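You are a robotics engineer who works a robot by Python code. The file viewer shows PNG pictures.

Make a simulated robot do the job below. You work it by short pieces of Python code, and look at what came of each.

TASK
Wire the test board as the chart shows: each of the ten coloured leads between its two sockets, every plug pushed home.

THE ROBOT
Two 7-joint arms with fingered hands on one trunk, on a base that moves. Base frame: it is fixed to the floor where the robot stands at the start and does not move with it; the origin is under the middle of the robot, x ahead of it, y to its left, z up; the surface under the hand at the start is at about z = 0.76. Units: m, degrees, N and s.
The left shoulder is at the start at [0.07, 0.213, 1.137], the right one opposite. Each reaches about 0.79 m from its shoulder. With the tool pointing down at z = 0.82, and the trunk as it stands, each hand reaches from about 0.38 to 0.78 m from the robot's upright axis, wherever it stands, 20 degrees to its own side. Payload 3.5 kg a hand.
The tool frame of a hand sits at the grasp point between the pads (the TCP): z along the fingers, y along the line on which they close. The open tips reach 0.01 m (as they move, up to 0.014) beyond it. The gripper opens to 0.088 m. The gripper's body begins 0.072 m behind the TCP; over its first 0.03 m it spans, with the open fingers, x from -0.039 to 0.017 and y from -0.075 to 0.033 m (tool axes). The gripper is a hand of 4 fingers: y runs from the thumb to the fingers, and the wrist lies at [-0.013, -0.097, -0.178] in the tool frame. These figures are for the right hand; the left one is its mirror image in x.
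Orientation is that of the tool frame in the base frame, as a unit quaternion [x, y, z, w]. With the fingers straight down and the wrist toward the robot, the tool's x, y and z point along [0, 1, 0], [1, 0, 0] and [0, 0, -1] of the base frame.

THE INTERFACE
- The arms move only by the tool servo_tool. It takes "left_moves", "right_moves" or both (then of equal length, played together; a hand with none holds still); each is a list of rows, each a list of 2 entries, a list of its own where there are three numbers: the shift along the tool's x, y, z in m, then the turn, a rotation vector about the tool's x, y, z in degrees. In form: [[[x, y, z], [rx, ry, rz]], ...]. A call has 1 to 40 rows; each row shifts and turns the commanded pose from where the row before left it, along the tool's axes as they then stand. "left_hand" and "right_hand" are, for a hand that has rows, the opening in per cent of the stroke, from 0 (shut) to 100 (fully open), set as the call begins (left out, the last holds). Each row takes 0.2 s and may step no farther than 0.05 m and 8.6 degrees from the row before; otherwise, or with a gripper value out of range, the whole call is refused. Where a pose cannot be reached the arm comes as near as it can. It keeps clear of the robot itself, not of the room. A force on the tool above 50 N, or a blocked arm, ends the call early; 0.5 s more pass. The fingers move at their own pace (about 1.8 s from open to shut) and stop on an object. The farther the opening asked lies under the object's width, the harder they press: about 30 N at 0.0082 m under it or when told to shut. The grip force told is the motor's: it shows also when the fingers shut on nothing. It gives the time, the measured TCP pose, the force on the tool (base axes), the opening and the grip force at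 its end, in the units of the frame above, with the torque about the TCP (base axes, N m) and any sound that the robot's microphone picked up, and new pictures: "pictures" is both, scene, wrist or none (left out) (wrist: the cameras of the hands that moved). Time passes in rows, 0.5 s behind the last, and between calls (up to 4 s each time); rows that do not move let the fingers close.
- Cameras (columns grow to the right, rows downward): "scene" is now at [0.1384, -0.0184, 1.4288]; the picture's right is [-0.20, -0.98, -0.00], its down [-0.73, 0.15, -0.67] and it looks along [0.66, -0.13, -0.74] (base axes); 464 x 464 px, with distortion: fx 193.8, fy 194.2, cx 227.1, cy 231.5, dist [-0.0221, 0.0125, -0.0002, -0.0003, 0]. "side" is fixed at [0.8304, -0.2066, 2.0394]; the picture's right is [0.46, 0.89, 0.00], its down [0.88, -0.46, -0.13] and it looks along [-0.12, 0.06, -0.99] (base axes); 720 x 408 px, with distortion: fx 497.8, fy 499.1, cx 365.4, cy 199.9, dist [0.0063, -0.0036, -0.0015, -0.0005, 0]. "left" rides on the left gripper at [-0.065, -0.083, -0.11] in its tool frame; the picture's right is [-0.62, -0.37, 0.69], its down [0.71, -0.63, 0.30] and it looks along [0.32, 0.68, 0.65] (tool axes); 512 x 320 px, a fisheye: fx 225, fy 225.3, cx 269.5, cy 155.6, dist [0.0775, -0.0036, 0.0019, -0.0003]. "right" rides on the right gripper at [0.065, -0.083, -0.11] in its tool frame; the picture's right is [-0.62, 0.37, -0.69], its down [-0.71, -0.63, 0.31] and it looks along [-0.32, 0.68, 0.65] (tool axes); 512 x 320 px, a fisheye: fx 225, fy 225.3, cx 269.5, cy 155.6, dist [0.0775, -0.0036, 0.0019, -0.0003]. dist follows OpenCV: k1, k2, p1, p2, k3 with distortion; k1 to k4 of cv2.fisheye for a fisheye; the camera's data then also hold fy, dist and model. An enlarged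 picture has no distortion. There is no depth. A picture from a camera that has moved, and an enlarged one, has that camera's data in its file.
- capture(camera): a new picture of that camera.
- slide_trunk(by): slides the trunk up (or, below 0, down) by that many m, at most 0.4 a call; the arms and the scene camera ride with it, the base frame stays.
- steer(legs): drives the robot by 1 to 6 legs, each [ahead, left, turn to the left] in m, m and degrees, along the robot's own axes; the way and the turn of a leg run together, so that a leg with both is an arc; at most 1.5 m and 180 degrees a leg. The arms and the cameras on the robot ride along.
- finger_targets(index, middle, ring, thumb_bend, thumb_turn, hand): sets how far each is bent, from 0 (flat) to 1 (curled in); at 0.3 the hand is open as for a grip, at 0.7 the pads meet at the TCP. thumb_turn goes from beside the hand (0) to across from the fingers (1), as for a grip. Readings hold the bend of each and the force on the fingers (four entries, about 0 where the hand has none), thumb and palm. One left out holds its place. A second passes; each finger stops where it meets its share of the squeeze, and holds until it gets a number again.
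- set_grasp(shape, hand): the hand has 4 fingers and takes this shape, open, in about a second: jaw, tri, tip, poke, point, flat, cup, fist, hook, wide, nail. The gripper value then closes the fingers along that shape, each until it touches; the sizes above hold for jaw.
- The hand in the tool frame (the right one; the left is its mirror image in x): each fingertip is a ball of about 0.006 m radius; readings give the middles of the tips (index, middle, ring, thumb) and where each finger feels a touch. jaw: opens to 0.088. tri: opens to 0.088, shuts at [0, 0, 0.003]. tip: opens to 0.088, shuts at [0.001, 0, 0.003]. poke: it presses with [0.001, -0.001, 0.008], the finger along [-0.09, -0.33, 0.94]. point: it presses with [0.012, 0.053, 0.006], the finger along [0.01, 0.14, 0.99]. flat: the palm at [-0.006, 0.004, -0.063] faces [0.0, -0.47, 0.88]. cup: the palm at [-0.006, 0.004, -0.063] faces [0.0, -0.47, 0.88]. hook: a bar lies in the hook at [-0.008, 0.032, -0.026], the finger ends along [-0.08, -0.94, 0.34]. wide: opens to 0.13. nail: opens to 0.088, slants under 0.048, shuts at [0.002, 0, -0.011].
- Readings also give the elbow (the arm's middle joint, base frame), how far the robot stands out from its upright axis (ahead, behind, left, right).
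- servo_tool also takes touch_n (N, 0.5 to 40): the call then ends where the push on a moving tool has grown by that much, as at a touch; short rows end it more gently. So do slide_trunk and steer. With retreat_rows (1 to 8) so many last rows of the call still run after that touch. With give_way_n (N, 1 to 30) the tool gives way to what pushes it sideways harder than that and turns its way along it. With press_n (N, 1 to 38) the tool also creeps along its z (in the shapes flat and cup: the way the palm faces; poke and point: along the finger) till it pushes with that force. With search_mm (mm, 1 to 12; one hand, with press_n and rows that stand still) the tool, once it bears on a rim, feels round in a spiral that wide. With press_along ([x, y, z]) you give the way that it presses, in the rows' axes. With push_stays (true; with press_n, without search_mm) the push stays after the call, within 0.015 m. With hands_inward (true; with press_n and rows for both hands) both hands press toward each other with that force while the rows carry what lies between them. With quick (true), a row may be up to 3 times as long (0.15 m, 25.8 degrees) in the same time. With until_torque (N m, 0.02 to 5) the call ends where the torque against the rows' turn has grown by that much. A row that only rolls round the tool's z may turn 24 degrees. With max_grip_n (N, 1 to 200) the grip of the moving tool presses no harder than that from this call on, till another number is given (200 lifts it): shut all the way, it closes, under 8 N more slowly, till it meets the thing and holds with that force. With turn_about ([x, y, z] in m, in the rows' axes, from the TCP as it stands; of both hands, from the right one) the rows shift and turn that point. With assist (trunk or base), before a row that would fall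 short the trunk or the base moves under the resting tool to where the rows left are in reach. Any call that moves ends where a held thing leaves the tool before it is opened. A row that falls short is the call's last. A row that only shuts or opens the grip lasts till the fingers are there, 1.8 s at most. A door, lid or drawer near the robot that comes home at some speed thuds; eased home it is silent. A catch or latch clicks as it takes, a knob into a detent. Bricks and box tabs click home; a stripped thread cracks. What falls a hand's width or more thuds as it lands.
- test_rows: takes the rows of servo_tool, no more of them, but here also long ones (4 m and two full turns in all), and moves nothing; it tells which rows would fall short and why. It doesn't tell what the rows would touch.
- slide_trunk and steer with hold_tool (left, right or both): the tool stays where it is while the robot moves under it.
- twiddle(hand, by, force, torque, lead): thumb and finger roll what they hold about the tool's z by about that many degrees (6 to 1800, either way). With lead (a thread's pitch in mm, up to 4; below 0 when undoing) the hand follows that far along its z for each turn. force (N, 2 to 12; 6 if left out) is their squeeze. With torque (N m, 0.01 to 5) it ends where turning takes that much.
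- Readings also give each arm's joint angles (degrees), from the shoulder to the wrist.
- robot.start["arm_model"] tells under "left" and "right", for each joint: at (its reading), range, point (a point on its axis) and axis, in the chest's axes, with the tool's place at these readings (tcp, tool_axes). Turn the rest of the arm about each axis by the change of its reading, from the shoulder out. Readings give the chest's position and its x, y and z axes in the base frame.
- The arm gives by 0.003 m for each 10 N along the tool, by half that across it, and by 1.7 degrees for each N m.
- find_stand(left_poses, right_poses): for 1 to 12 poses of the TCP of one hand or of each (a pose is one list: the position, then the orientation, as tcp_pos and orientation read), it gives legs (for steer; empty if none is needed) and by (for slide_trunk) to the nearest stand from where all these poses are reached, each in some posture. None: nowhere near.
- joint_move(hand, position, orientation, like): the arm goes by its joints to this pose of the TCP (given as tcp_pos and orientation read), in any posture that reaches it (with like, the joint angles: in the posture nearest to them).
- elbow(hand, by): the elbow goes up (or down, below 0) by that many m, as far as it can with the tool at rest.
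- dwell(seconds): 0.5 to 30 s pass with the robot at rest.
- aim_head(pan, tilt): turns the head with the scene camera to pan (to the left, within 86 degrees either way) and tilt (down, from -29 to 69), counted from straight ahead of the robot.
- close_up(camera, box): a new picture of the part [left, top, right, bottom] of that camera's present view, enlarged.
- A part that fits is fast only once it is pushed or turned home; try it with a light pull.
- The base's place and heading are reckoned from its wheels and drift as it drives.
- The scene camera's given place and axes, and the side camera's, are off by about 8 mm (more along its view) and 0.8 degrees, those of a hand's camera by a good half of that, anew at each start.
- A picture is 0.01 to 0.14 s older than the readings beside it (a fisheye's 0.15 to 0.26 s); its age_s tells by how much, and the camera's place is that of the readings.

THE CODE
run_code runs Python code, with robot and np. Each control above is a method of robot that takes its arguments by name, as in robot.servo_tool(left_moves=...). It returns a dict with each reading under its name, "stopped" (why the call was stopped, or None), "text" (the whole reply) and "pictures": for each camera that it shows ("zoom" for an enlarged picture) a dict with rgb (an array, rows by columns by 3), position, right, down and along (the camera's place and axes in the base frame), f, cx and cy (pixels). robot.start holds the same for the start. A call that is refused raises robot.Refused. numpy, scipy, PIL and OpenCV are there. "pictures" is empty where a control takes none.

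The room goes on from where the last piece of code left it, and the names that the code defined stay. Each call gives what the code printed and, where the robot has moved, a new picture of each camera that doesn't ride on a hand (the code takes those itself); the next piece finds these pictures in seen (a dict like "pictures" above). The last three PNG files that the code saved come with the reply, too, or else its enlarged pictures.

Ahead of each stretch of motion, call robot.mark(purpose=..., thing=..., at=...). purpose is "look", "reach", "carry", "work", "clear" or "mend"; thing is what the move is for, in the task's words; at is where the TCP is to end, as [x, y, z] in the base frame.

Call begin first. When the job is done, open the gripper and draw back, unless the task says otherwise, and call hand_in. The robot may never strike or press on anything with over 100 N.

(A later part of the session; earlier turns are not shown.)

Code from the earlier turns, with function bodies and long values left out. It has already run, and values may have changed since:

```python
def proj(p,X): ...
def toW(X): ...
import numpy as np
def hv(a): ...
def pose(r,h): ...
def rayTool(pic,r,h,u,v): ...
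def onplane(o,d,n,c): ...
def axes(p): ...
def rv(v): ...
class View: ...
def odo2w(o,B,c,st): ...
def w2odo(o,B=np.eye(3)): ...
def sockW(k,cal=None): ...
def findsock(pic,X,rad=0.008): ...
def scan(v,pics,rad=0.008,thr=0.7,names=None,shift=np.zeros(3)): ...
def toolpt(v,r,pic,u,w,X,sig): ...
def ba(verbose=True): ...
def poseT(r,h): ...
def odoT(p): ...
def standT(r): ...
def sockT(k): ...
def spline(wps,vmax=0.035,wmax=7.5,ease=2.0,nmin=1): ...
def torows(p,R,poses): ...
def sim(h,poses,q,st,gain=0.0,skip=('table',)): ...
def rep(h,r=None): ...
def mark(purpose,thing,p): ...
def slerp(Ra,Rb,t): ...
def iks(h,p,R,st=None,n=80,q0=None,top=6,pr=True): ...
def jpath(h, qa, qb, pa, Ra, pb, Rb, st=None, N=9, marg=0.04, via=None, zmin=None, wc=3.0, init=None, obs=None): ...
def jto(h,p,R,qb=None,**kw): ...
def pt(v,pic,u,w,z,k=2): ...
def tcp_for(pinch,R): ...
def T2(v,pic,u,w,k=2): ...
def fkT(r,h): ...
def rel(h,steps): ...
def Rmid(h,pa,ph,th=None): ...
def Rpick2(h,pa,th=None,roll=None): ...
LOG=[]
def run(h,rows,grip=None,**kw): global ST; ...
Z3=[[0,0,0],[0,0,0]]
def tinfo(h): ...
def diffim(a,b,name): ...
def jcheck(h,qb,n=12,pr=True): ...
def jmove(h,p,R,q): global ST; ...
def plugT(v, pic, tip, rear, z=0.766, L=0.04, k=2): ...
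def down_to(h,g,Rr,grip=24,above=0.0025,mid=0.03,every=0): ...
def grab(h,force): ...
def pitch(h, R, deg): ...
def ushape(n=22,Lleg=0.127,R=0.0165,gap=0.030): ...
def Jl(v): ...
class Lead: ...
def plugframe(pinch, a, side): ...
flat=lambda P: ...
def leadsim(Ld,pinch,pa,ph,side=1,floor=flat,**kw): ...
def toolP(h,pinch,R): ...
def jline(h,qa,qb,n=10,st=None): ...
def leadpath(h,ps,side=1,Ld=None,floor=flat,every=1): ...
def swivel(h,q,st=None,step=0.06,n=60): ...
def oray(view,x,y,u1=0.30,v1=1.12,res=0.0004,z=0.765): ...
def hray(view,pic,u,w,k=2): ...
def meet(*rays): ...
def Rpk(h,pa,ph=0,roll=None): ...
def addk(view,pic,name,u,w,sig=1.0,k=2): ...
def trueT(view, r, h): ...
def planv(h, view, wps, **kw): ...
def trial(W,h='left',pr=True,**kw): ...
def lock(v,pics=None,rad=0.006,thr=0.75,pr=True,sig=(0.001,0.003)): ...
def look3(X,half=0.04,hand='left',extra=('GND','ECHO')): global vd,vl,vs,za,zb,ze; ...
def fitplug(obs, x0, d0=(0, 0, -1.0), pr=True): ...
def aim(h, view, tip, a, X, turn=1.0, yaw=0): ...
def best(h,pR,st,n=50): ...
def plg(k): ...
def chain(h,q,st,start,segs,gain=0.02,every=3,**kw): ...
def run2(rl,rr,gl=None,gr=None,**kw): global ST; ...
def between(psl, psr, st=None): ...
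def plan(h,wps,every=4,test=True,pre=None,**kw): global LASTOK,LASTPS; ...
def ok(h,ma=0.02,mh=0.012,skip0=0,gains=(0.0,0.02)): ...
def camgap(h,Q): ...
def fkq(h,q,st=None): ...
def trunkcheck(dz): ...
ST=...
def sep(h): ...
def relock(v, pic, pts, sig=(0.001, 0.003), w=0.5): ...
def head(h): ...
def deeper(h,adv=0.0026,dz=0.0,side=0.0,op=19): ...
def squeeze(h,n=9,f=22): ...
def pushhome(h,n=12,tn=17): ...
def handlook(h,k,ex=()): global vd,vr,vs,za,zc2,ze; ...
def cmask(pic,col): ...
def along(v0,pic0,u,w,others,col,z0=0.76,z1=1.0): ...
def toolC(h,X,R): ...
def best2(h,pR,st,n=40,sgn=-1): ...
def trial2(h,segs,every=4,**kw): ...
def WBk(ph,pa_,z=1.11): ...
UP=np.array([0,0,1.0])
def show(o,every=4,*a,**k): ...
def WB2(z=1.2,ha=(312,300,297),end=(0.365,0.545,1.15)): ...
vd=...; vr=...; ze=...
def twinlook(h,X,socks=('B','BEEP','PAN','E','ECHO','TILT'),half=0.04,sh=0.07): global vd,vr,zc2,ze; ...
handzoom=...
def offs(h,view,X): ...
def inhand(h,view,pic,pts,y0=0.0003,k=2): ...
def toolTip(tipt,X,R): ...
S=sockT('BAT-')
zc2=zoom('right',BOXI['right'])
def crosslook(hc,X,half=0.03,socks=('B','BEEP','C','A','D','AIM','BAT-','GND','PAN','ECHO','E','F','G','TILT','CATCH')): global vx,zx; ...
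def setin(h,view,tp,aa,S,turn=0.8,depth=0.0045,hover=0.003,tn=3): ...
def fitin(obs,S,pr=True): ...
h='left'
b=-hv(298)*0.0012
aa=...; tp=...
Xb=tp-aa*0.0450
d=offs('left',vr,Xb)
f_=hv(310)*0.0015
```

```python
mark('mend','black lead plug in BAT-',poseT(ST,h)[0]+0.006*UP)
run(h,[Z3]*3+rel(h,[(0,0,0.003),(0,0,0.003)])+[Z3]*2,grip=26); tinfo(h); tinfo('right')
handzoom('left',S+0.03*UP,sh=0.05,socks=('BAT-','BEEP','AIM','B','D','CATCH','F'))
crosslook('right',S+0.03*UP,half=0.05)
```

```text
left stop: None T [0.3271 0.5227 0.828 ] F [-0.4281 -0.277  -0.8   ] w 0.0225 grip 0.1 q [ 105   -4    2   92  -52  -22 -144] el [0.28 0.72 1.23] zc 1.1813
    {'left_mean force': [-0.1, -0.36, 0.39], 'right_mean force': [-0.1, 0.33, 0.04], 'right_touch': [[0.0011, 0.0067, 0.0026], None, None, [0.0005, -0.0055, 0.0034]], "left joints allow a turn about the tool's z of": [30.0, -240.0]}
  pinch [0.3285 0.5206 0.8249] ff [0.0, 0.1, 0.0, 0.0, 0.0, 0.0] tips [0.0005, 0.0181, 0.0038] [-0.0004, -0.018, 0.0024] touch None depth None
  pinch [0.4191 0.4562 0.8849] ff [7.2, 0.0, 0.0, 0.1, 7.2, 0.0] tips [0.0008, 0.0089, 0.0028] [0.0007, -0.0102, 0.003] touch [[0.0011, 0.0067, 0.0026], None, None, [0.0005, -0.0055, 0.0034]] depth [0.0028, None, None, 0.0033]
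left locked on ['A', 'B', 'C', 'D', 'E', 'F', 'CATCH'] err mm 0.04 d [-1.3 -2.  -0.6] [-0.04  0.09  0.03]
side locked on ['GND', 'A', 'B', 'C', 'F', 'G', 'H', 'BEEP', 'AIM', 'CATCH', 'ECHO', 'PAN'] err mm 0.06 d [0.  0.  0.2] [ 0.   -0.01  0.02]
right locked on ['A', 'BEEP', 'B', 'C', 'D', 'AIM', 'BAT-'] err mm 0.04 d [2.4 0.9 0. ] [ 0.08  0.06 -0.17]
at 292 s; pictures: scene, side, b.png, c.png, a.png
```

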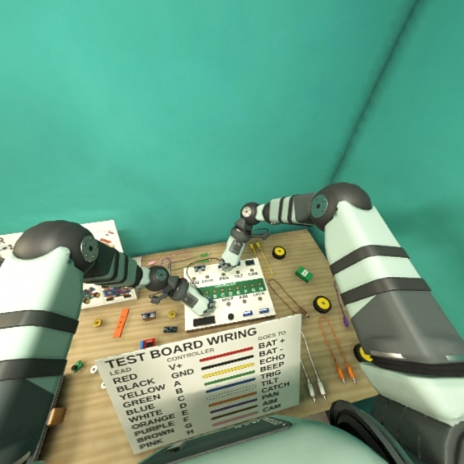

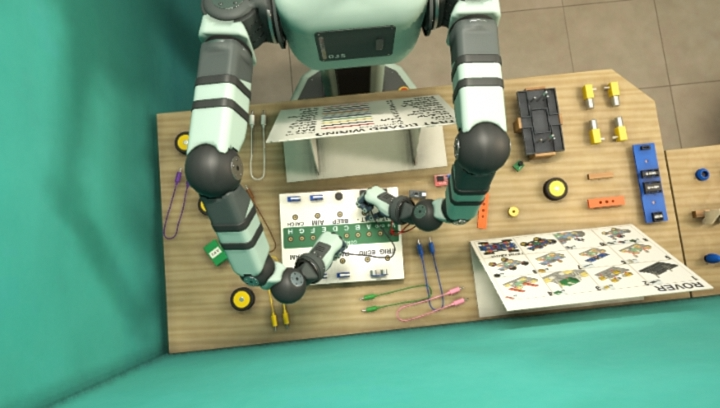

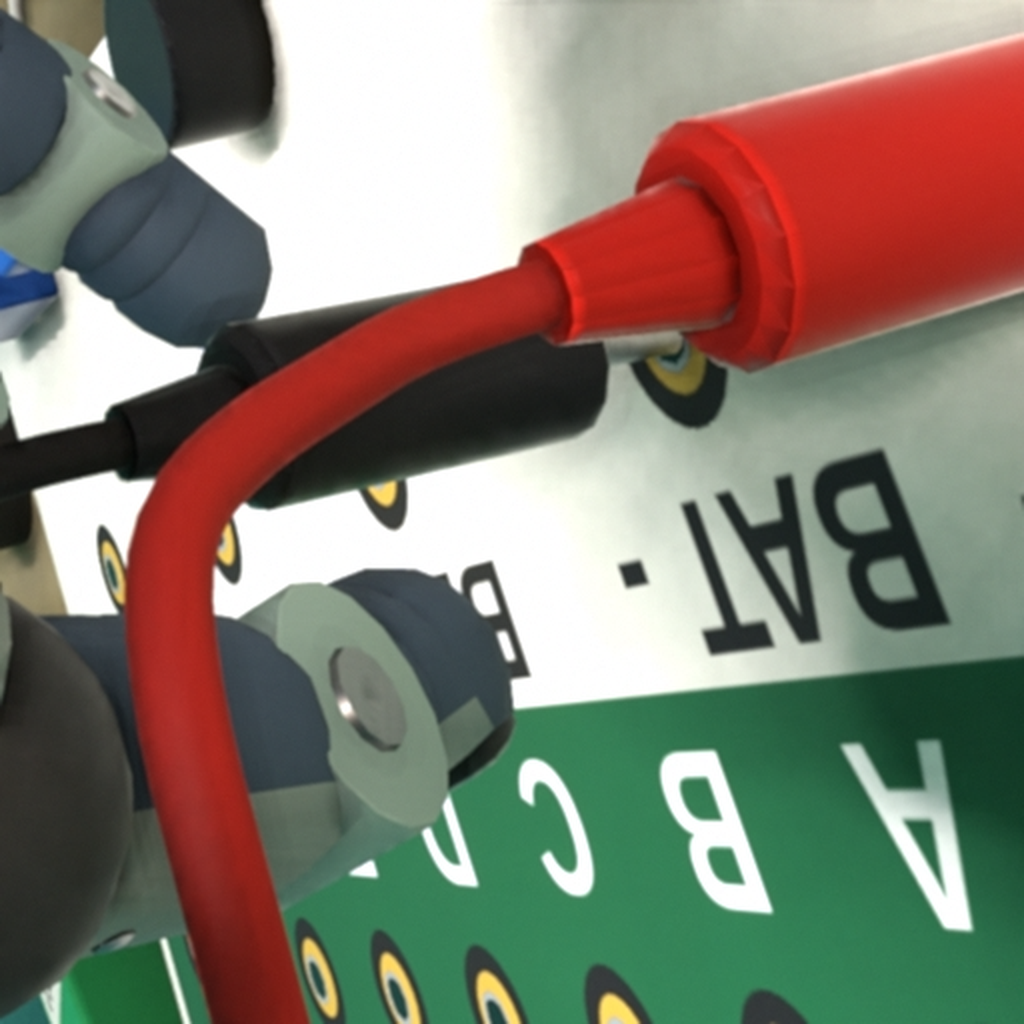

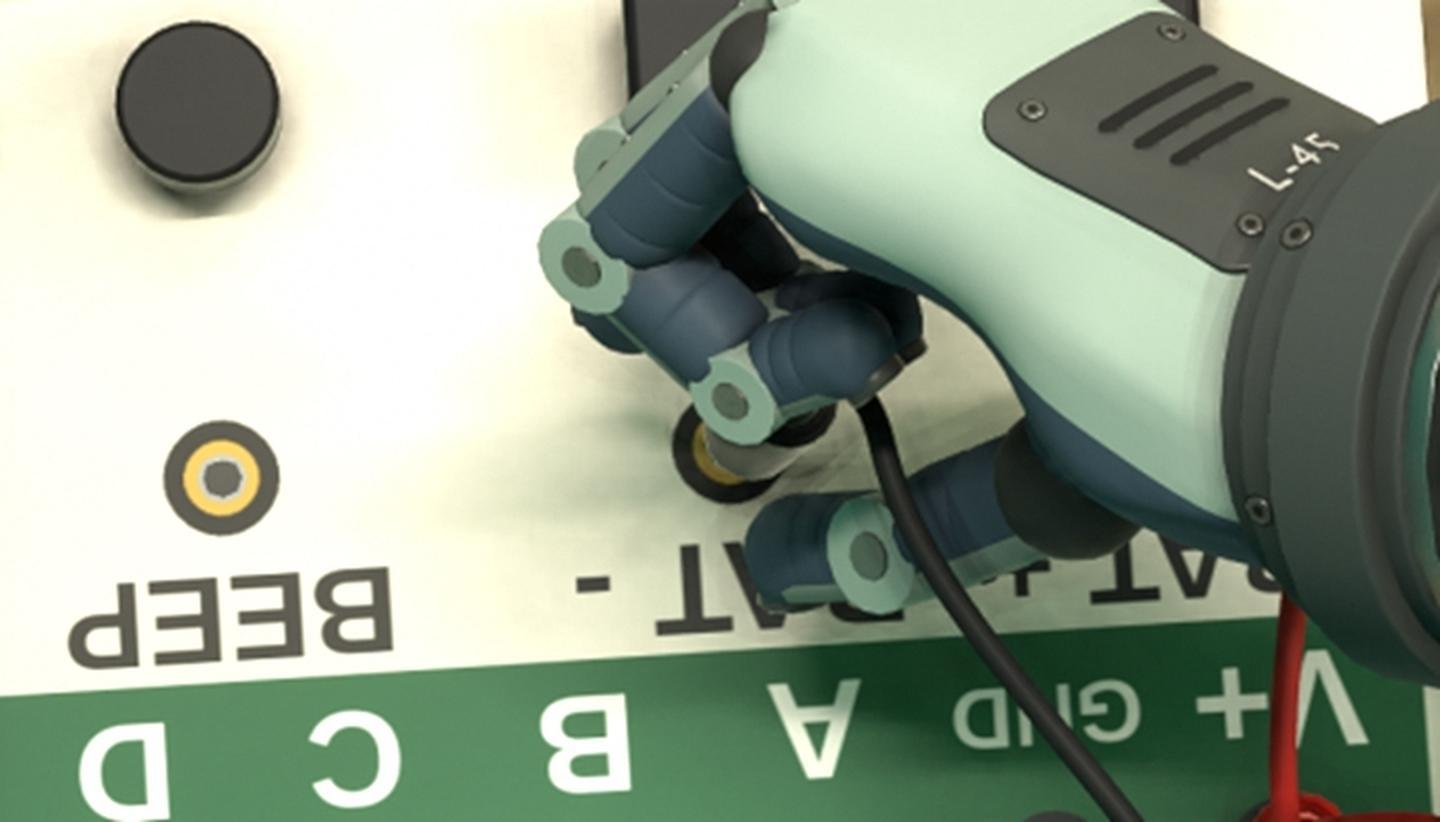

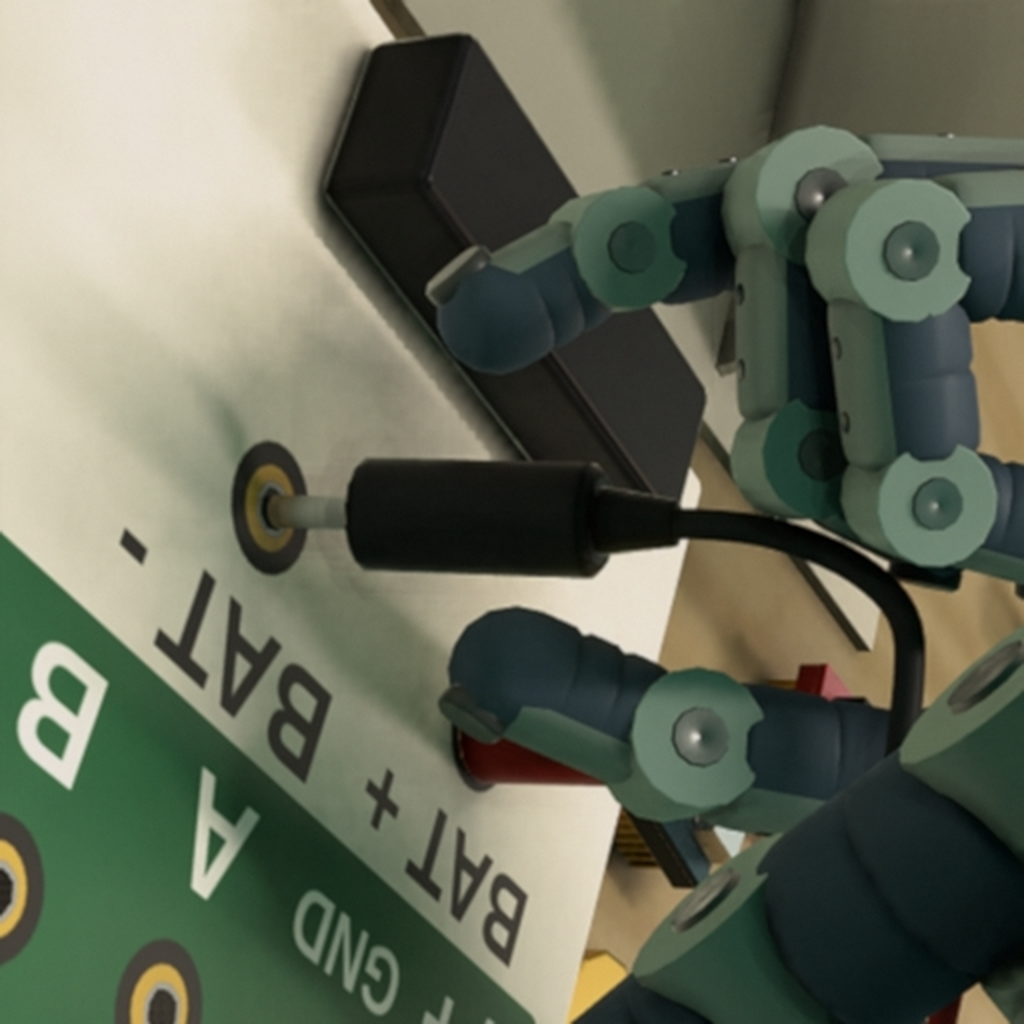

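```python
mark('mend','black lead plug in BAT-',poseT(ST,h)[0])
ST=robot.set_grasp(shape='tri',hand='left'); rep('left'); print(ST['left_fingertips'],ST['left_bend'],ST['left_finger forces'])
handzoom('left',S+0.03*UP,sh=0.07,socks=('BAT-','BEEP','AIM','B','D','CATCH','F'))
crosslook('right',S+0.03*UP,half=0.06)
```

```text
left stop: None T [0.3249 0.5264 0.8292] F [ 0.8     0.4243 -0.6   ] w 0.0767 grip 0.0 q [ 105   -4    2   92  -52  -22 -144] el [0.27 0.73 1.23] zc 1.1815
    {'right_touch': [[0.0009, 0.0063, 0.0028], None, None, [0.0001, -0.0056, 0.0027]]}
[[-0.0067, 0.0475, 0.0031], [0.0075, 0.0387, 0.0042], [0.0208, -0.0059, -0.0471], [0.0011, -0.049, 0.001]] [0.31, 0.4, 0.95, 0.35, 1.0] [0.0, 0.0, 0.0, 0.1, 0.1, 0.0]
left locked on ['A', 'B'] err mm 0.03 d [ 1.2  0.7 -0.3] [ 0.   -0.02  0.01]
side locked on ['GND', 'B', 'C', 'F', 'G', 'H', 'CATCH', 'TRIG', 'ECHO', 'PAN', 'A', 'BEEP', 'AIM'] err mm 0.13 d [ 0.1 -0.   0.5] [ 0.   -0.    0.01]
right locked on ['BEEP', 'D', 'C', 'AIM', 'A', 'B'] err mm 0.04 d [2.2 1.  0.3] [ 0.06 -0.01 -0.2 ]
at 301 s; pictures: scene, side, b.png, c.png, a.png
```

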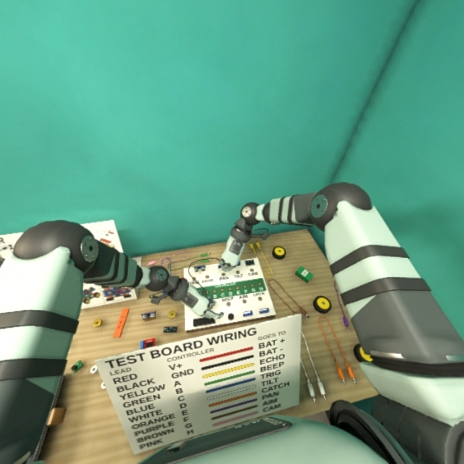

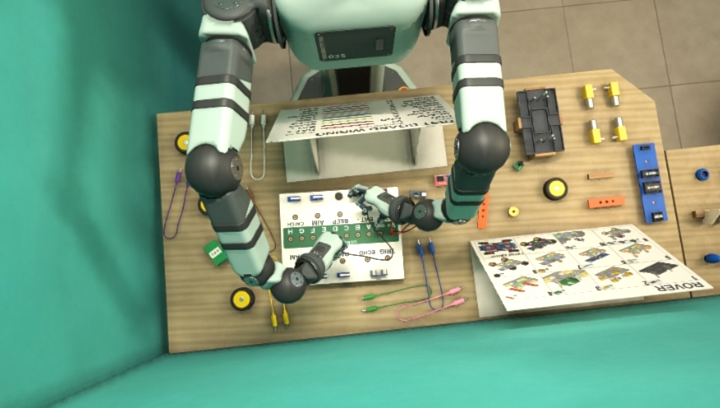

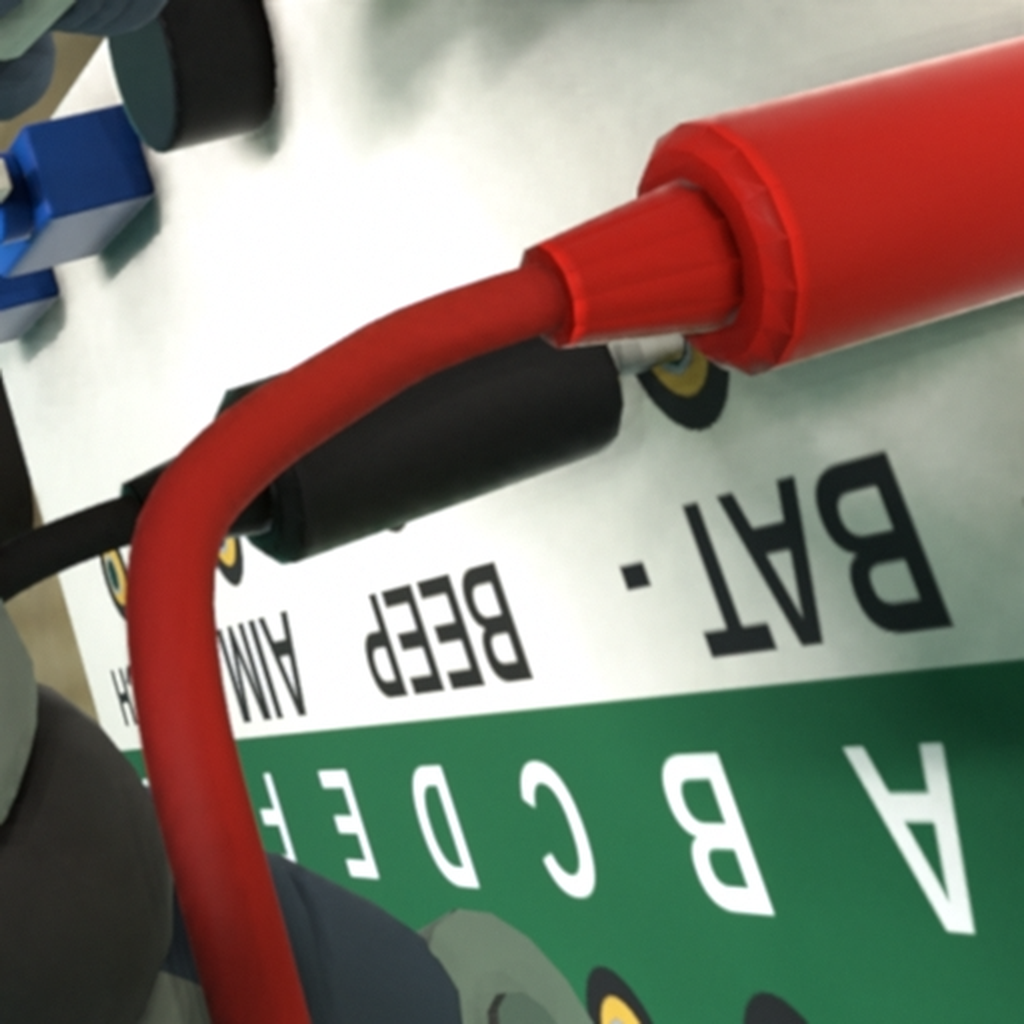

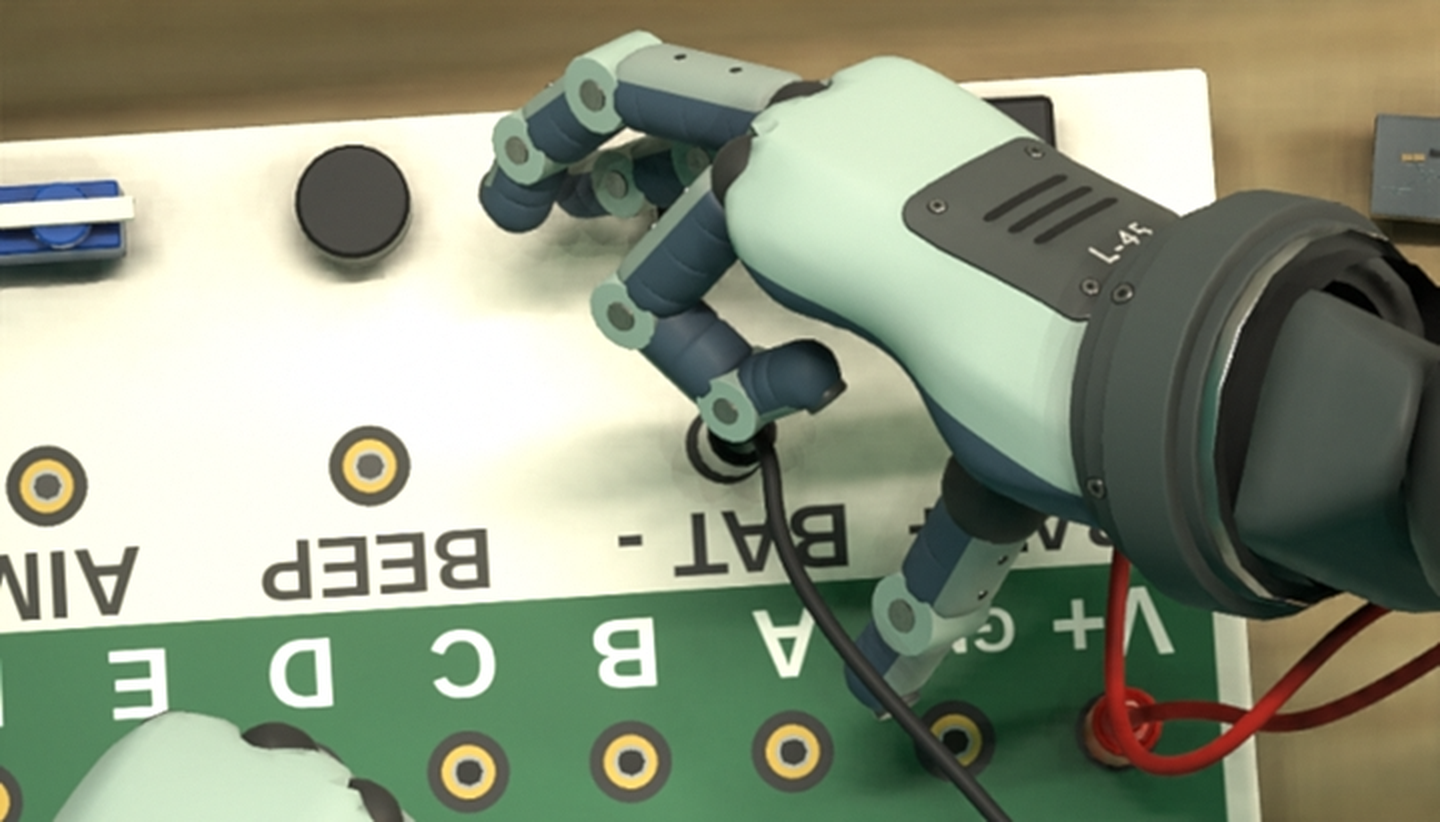

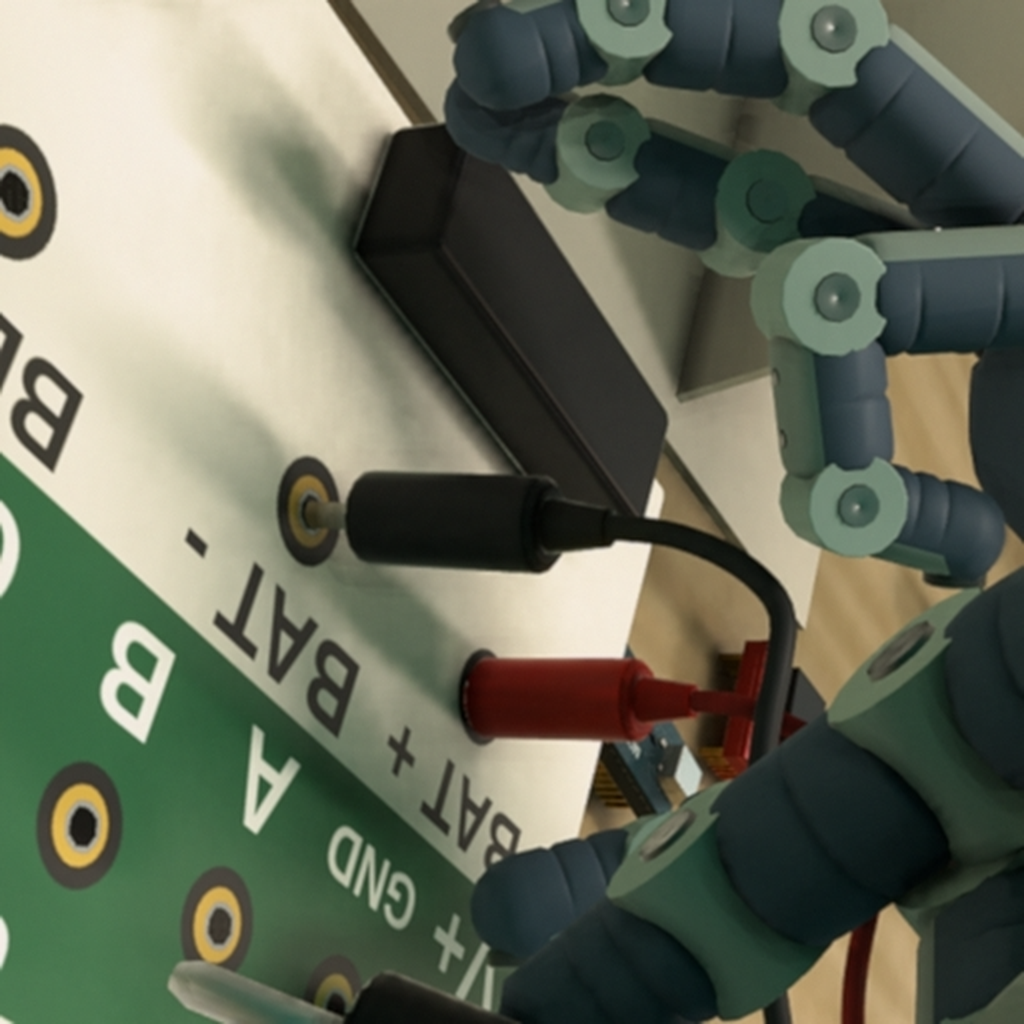

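```python
tp,aa=fitin([(vx,zx,'face',363,518),(vx,zx,'rear',540,522),(vx,zx,'boot',612,526),(vd,ze,'rear',742,432),(vr,zc2,'boot',135,522),(vr,zc2,'rear',255,478)],S)
TRIC={'left':np.array([0.0005,-0.0003,0.003]),'right':np.array([-0.0005,-0.0003,0.003])}
def offt(h,view,X):
    p,R=trueT(view,ST,h); c=p+R@TRIC[h]; d=X-c; hd=head(h)
    print('tricentre',c,'off fwd %.1f left %.1f up %.1f'%(1000*d@hv(hd),1000*d@hv(hd+90),1000*d[2])); return d
G=tp-aa*0.0285; G[:2]=(G[:2]+S[:2])/2
d=offt('left',vr,G)
run(h,rel(h,[tuple(d*0.3),tuple(d*0.4),tuple(d*0.3)])+[Z3]*6,grip=24); print(ST['left_fingertips'],ST['left_bend'],ST['left_finger forces'])
handzoom('left',S+0.03*UP,sh=0.03,socks=('BAT-','BEEP','AIM','B','D','CATCH','F'))
crosslook('right',S+0.022*UP)
```

```text
depth 4.8 mm tilt 4.5 top leans to 57  mouth off [ 0.3 -0.1] res 0.51
tricentre [0.3272 0.5257 0.8268] off fwd 2.6 left 0.3 up -5.7
left stop: None T [0.3283 0.5185 0.8237] F [ 0.6664 -0.5966  0.7   ] w 0.0199 grip 0.0 q [ 104   -4    2   91  -52  -22 -143] el [0.28 0.72 1.22] zc 1.1797
    {'left_mean force': [-0.23, -0.29, 0.06], 'right_mean force': [0.17, 0.06, 0.11], 'right_touch': [[0.0003, 0.0059, 0.003], None, None, [0.0021, -0.006, 0.0031]], "left joints allow a turn about the tool's z of": [30.0, -250.0]}
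[[-0.0078, 0.0171, 0.0041], [0.007, 0.0166, 0.005], [0.0214, -0.0067, -0.0461], [-0.0003, -0.017, 0.0017]] [0.59, 0.6, 0.95, 0.61, 1.0] [0.0, 0.0, 0.0, 0.0, 0.1, 0.0]
left locked on ['A', 'B', 'C', 'D', 'E', 'F', 'G'] err mm 0.02 d [-0.1  0.1 -0.4] [-0.07  0.05 -0.09]
side locked on ['A', 'B', 'C', 'F', 'G', 'H', 'BEEP', 'AIM', 'CATCH', 'TRIG', 'ECHO', 'PAN'] err mm 0.09 d [0.  0.  0.4] [-0.   -0.01 -0.01]
right locked on ['A', 'B', 'BEEP', 'C', 'D', 'AIM'] err mm 0.03 d [2.5 1.1 0.3] [ 0.04  0.04 -0.15]
at 305 s; pictures: scene, side, b.png, c.png, a.png
```

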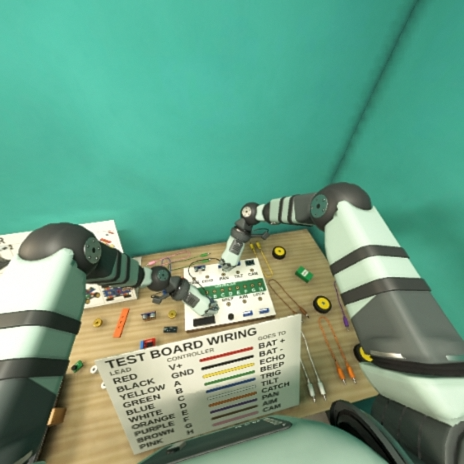

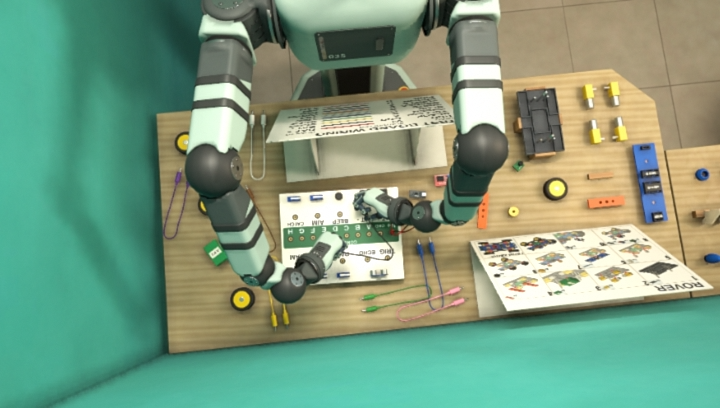

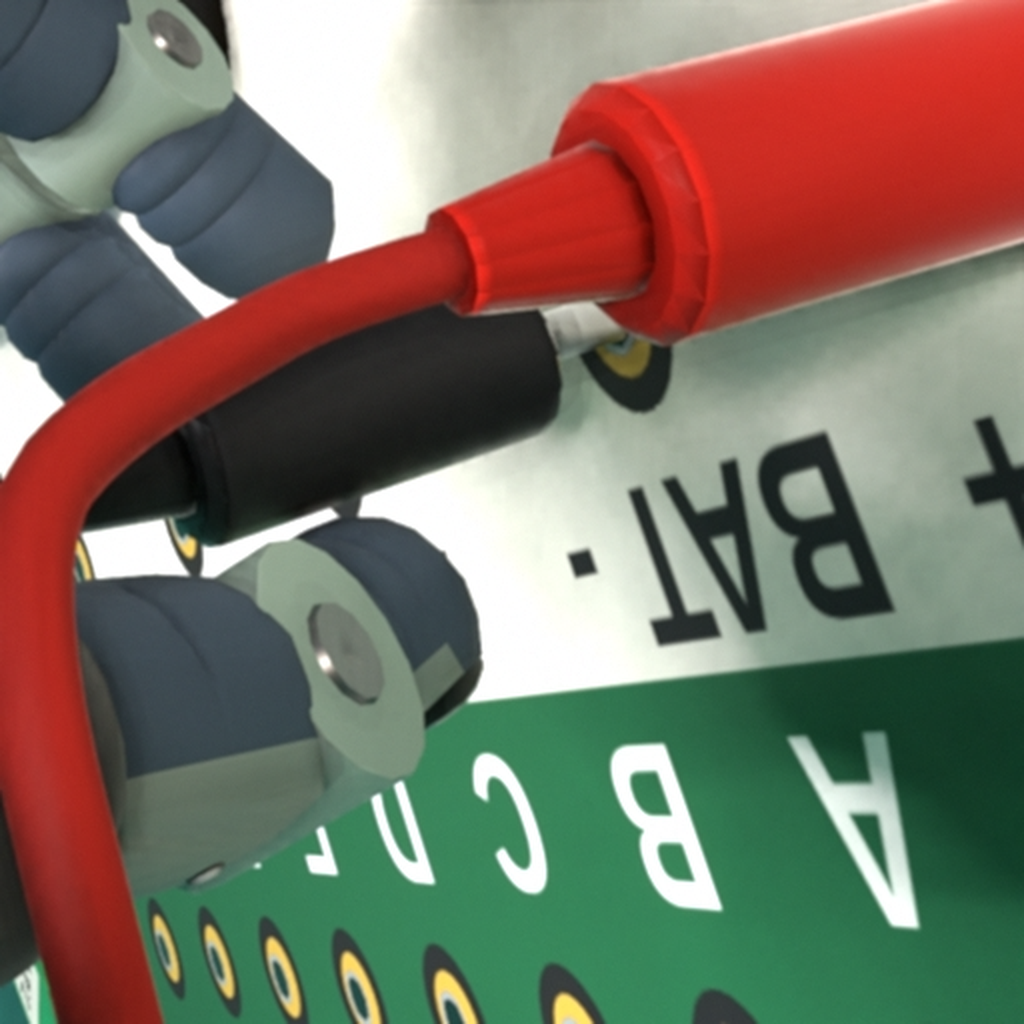

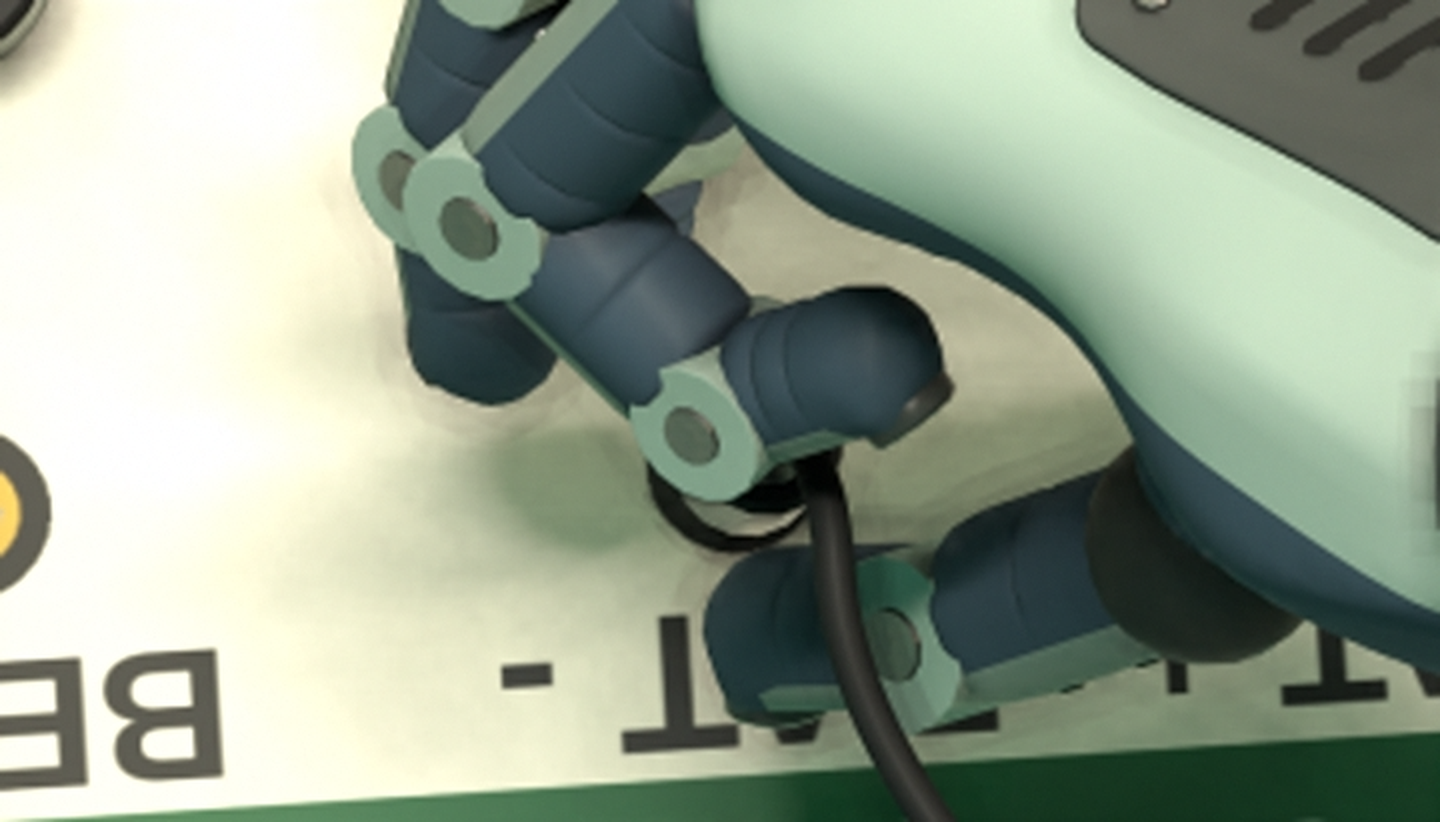

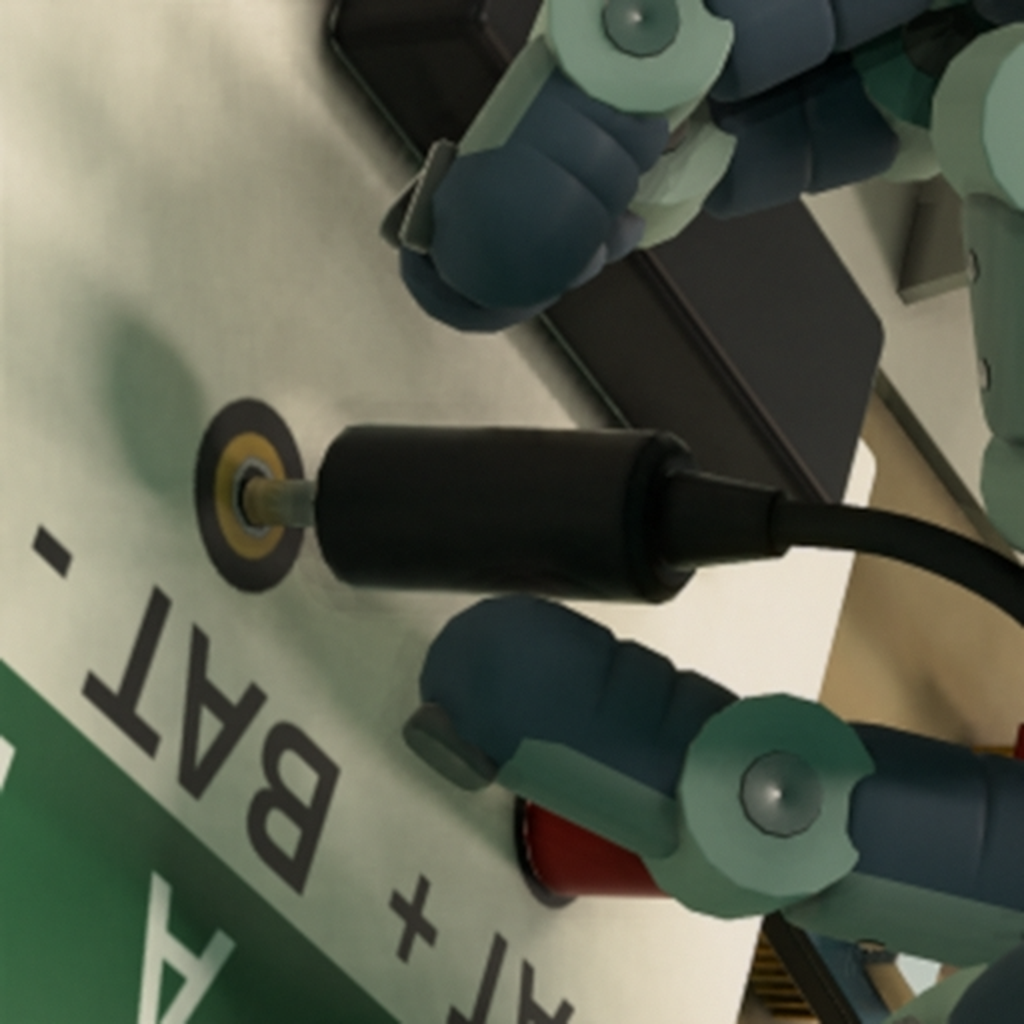

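```python
def campose(pic): return np.array(pic['position']),np.stack([pic['right'],pic['down'],pic['along']],1)
MOUNT={}
for hh in ('left','right'):
    pic=robot.capture(camera=hh); pp=pic['pictures'][hh]; o,B=campose(pp)
    print(hh,[k for k in pic.keys()][:8])
    p,R=pose(ST,hh); print(' mount by ST',R.T@(o-p))
    if hh in robot.start['pictures']:
        o0,B0=campose(robot.start['pictures'][hh]); p0,R0=pose(robot.start,hh); MOUNT[hh]=(R0.T@(o0-p0),R0.T@B0); print(' start',MOUNT[hh][0])
        Rr_=B@MOUNT[hh][1].T; pr_=o-Rr_@MOUNT[hh][0]; print(' diff',(pr_-p)*1000)
print([ (round(e[3]['time_s'],1), e[3]['chest position']) for e in LOG[-6:]])
p,R=trueT(vr,ST,'left'); print(p+R@TRIC['left'])
print(pt(vd,ze,783,636,0.822),pt(vd,ze,485,330,0.826))
```

```text
left ['stopped', 'text', 'taken', 'pictures']
 mount by ST [-0.0653 -0.0839 -0.108 ]
 start [-0.0676 -0.0808 -0.1099]
 diff [ 3.8183 -2.5506 -0.5267]
right ['stopped', 'text', 'taken', 'pictures']
 mount by ST [ 0.0641 -0.0823 -0.1097]
 start [ 0.0655 -0.0831 -0.1093]
 diff [0.383  0.8332 0.1848]
[(283.3, [0.3399, 0.0124, 1.1813]), (284.6, [0.34, 0.0123, 1.1813]), (286.4, [0.3399, 0.0123, 1.1813]), (289.3, [0.3398, 0.0123, 1.1813]), (291.5, [0.34, 0.0123, 1.1813]), (304.6, [0.3405, 0.0119, 1.1797])]
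[0.3292 0.5167 0.8215]
[0.3447 0.5251 0.822 ] [0.3188 0.5042 0.826 ]
at 305 s; pictures: none, as the robot has not moved
```

```python
MNT={'left':np.array([-0.065,-0.083,-0.11]),'right':np.array([0.065,-0.083,-0.11])}
_trueT0=globals().get('_trueT0',trueT)
def trueT(view,r,h):
    o,B=campose(view.full); p,R=pose(r,h)
    if view.cam!=h: return _trueT0(view,r,h)
    r2=dict(r); pn=o-R@MNT[h]
    if np.linalg.norm(pn-p)>0.012: print('view is stale?',(pn-p)*1000); return _trueT0(view,r,h)
    r2[h+'_tcp_pos']=list(pn); return _trueT0(view,r2,h)
p,R=trueT(vr,ST,'left'); print(p+R@TRIC['left'])
ft=np.array(ST['left_fingertips']); print([p+R@x for x in ft])
print(np.round([np.ravel(proj(vr.fix(zc2),toW(p+R@x)))*2 for x in ft]), np.round([np.ravel(proj(vd.fix(ze),toW(p+R@x)))*2 for x in ft]))
```

```text
[0.3305 0.5163 0.8198]
[array([0.3124, 0.5133, 0.8137]), array([0.3185, 0.5027, 0.8221]), array([0.3293, 0.5316, 0.8713]), array([0.3445, 0.5254, 0.8203])]
[[ 289.  196.]
 [ 173.  338.]
 [-466.  626.]
 [ 412.  640.]] [[594. 255.]
 [467. 334.]
 [851. 368.]
 [787. 635.]]
at 305 s; pictures: none, as the robot has not moved
```

```python
tp,aa=fitin([(vx,zx,'face',343,506),(vx,zx,'rear',660,517),(vx,zx,'boot',782,522),(vr,zc2,'rear',185,465)],S)
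G=tp-aa*0.0285; G[:2]=(G[:2]+S[:2])/2
d=offt('left',vr,G); d[2]=0.0003
mark('reach','black lead plug in BAT-',poseT(ST,h)[0]+d)
run(h,rel(h,[tuple(d*0.5),tuple(d*0.5)])+[Z3]*1)
run(h,[Z3]*5,grip=0,max_grip_n=12); print(ST['left_fingertips'],ST['left_bend'],ST['left_finger forces'],ST.get('left_touch'))
handzoom('left',S+0.03*UP,sh=0.03,socks=('BAT-','BEEP','AIM','B','D','CATCH','F'))
crosslook('right',S+0.022*UP)
```

```text
depth 5.0 mm tilt 4.5 top leans to 57  mouth off [ 0.3 -0.1] res 0.48
tricentre [0.3305 0.5163 0.8198] off fwd -7.2 left 1.9 up 1.2
left stop: None T [0.3273 0.527  0.8222] F [ 0.0156 -0.8543 -0.3   ] w 0.0197 grip 0.0 q [ 104   -4    1   91  -52  -22 -144] el [0.28 0.72 1.22] zc 1.1797
    {'right_touch': [[0.0011, 0.0064, 0.0033], None, None, [0.0015, -0.0063, 0.0034]], "left joints allow a turn about the tool's z of": [30.0, -250.0]}
left stop: None T [0.327  0.5269 0.8219] F [-1.8383  0.025   0.5   ] w 0.006 grip 11.9 q [ 104   -4    1   91  -52  -22 -144] el [0.28 0.72 1.22] zc 1.1797
    {'left_mean force': [-0.71, 0.37, 0.15], 'left_touch': [[-0.0054, 0.0048, 0.0053], [0.0057, 0.005, 0.001], None, [-0.0003, -0.0055, 0.0023]], 'right_mean force': [0.15, 0.08, -0.08], 'right_touch': [[0.0007, 0.006, 0.0029], None, None, [0.0011, -0.0058, 0.0029]], "left joints allow a turn about the tool's z of": [30.0, -250.0]}
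[[-0.0069, 0.0082, 0.0044], [0.0074, 0.008, 0.0035], [0.0215, -0.0059, -0.0518], [0.0002, -0.0112, 0.0017]] [0.68, 0.69, 0.99, 0.66, 1.0] [6.5, 4.9, 0.0, 0.0, 9.8, 0.0] [[-0.0054, 0.0048, 0.0053], [0.0057, 0.005, 0.001], None, [-0.0003, -0.0055, 0.0023]]
left locked on ['A', 'B', 'C', 'D', 'E', 'F'] err mm 0.01 d [-0.3 -0.3  0.8] [-0.1   0.03 -0.08]
side locked on ['A', 'B', 'C', 'F', 'G', 'H', 'BEEP', 'AIM', 'CATCH', 'TRIG', 'ECHO', 'PAN'] err mm 0.08 d [0.  0.  0.3] [-0.   -0.01 -0.  ]
right locked on ['A', 'B', 'BEEP', 'C', 'D', 'AIM'] err mm 0.03 d [2.4 1.1 0.2] [ 0.03  0.05 -0.14]
at 307 s; pictures: scene, side, b.png, c.png, a.png
```

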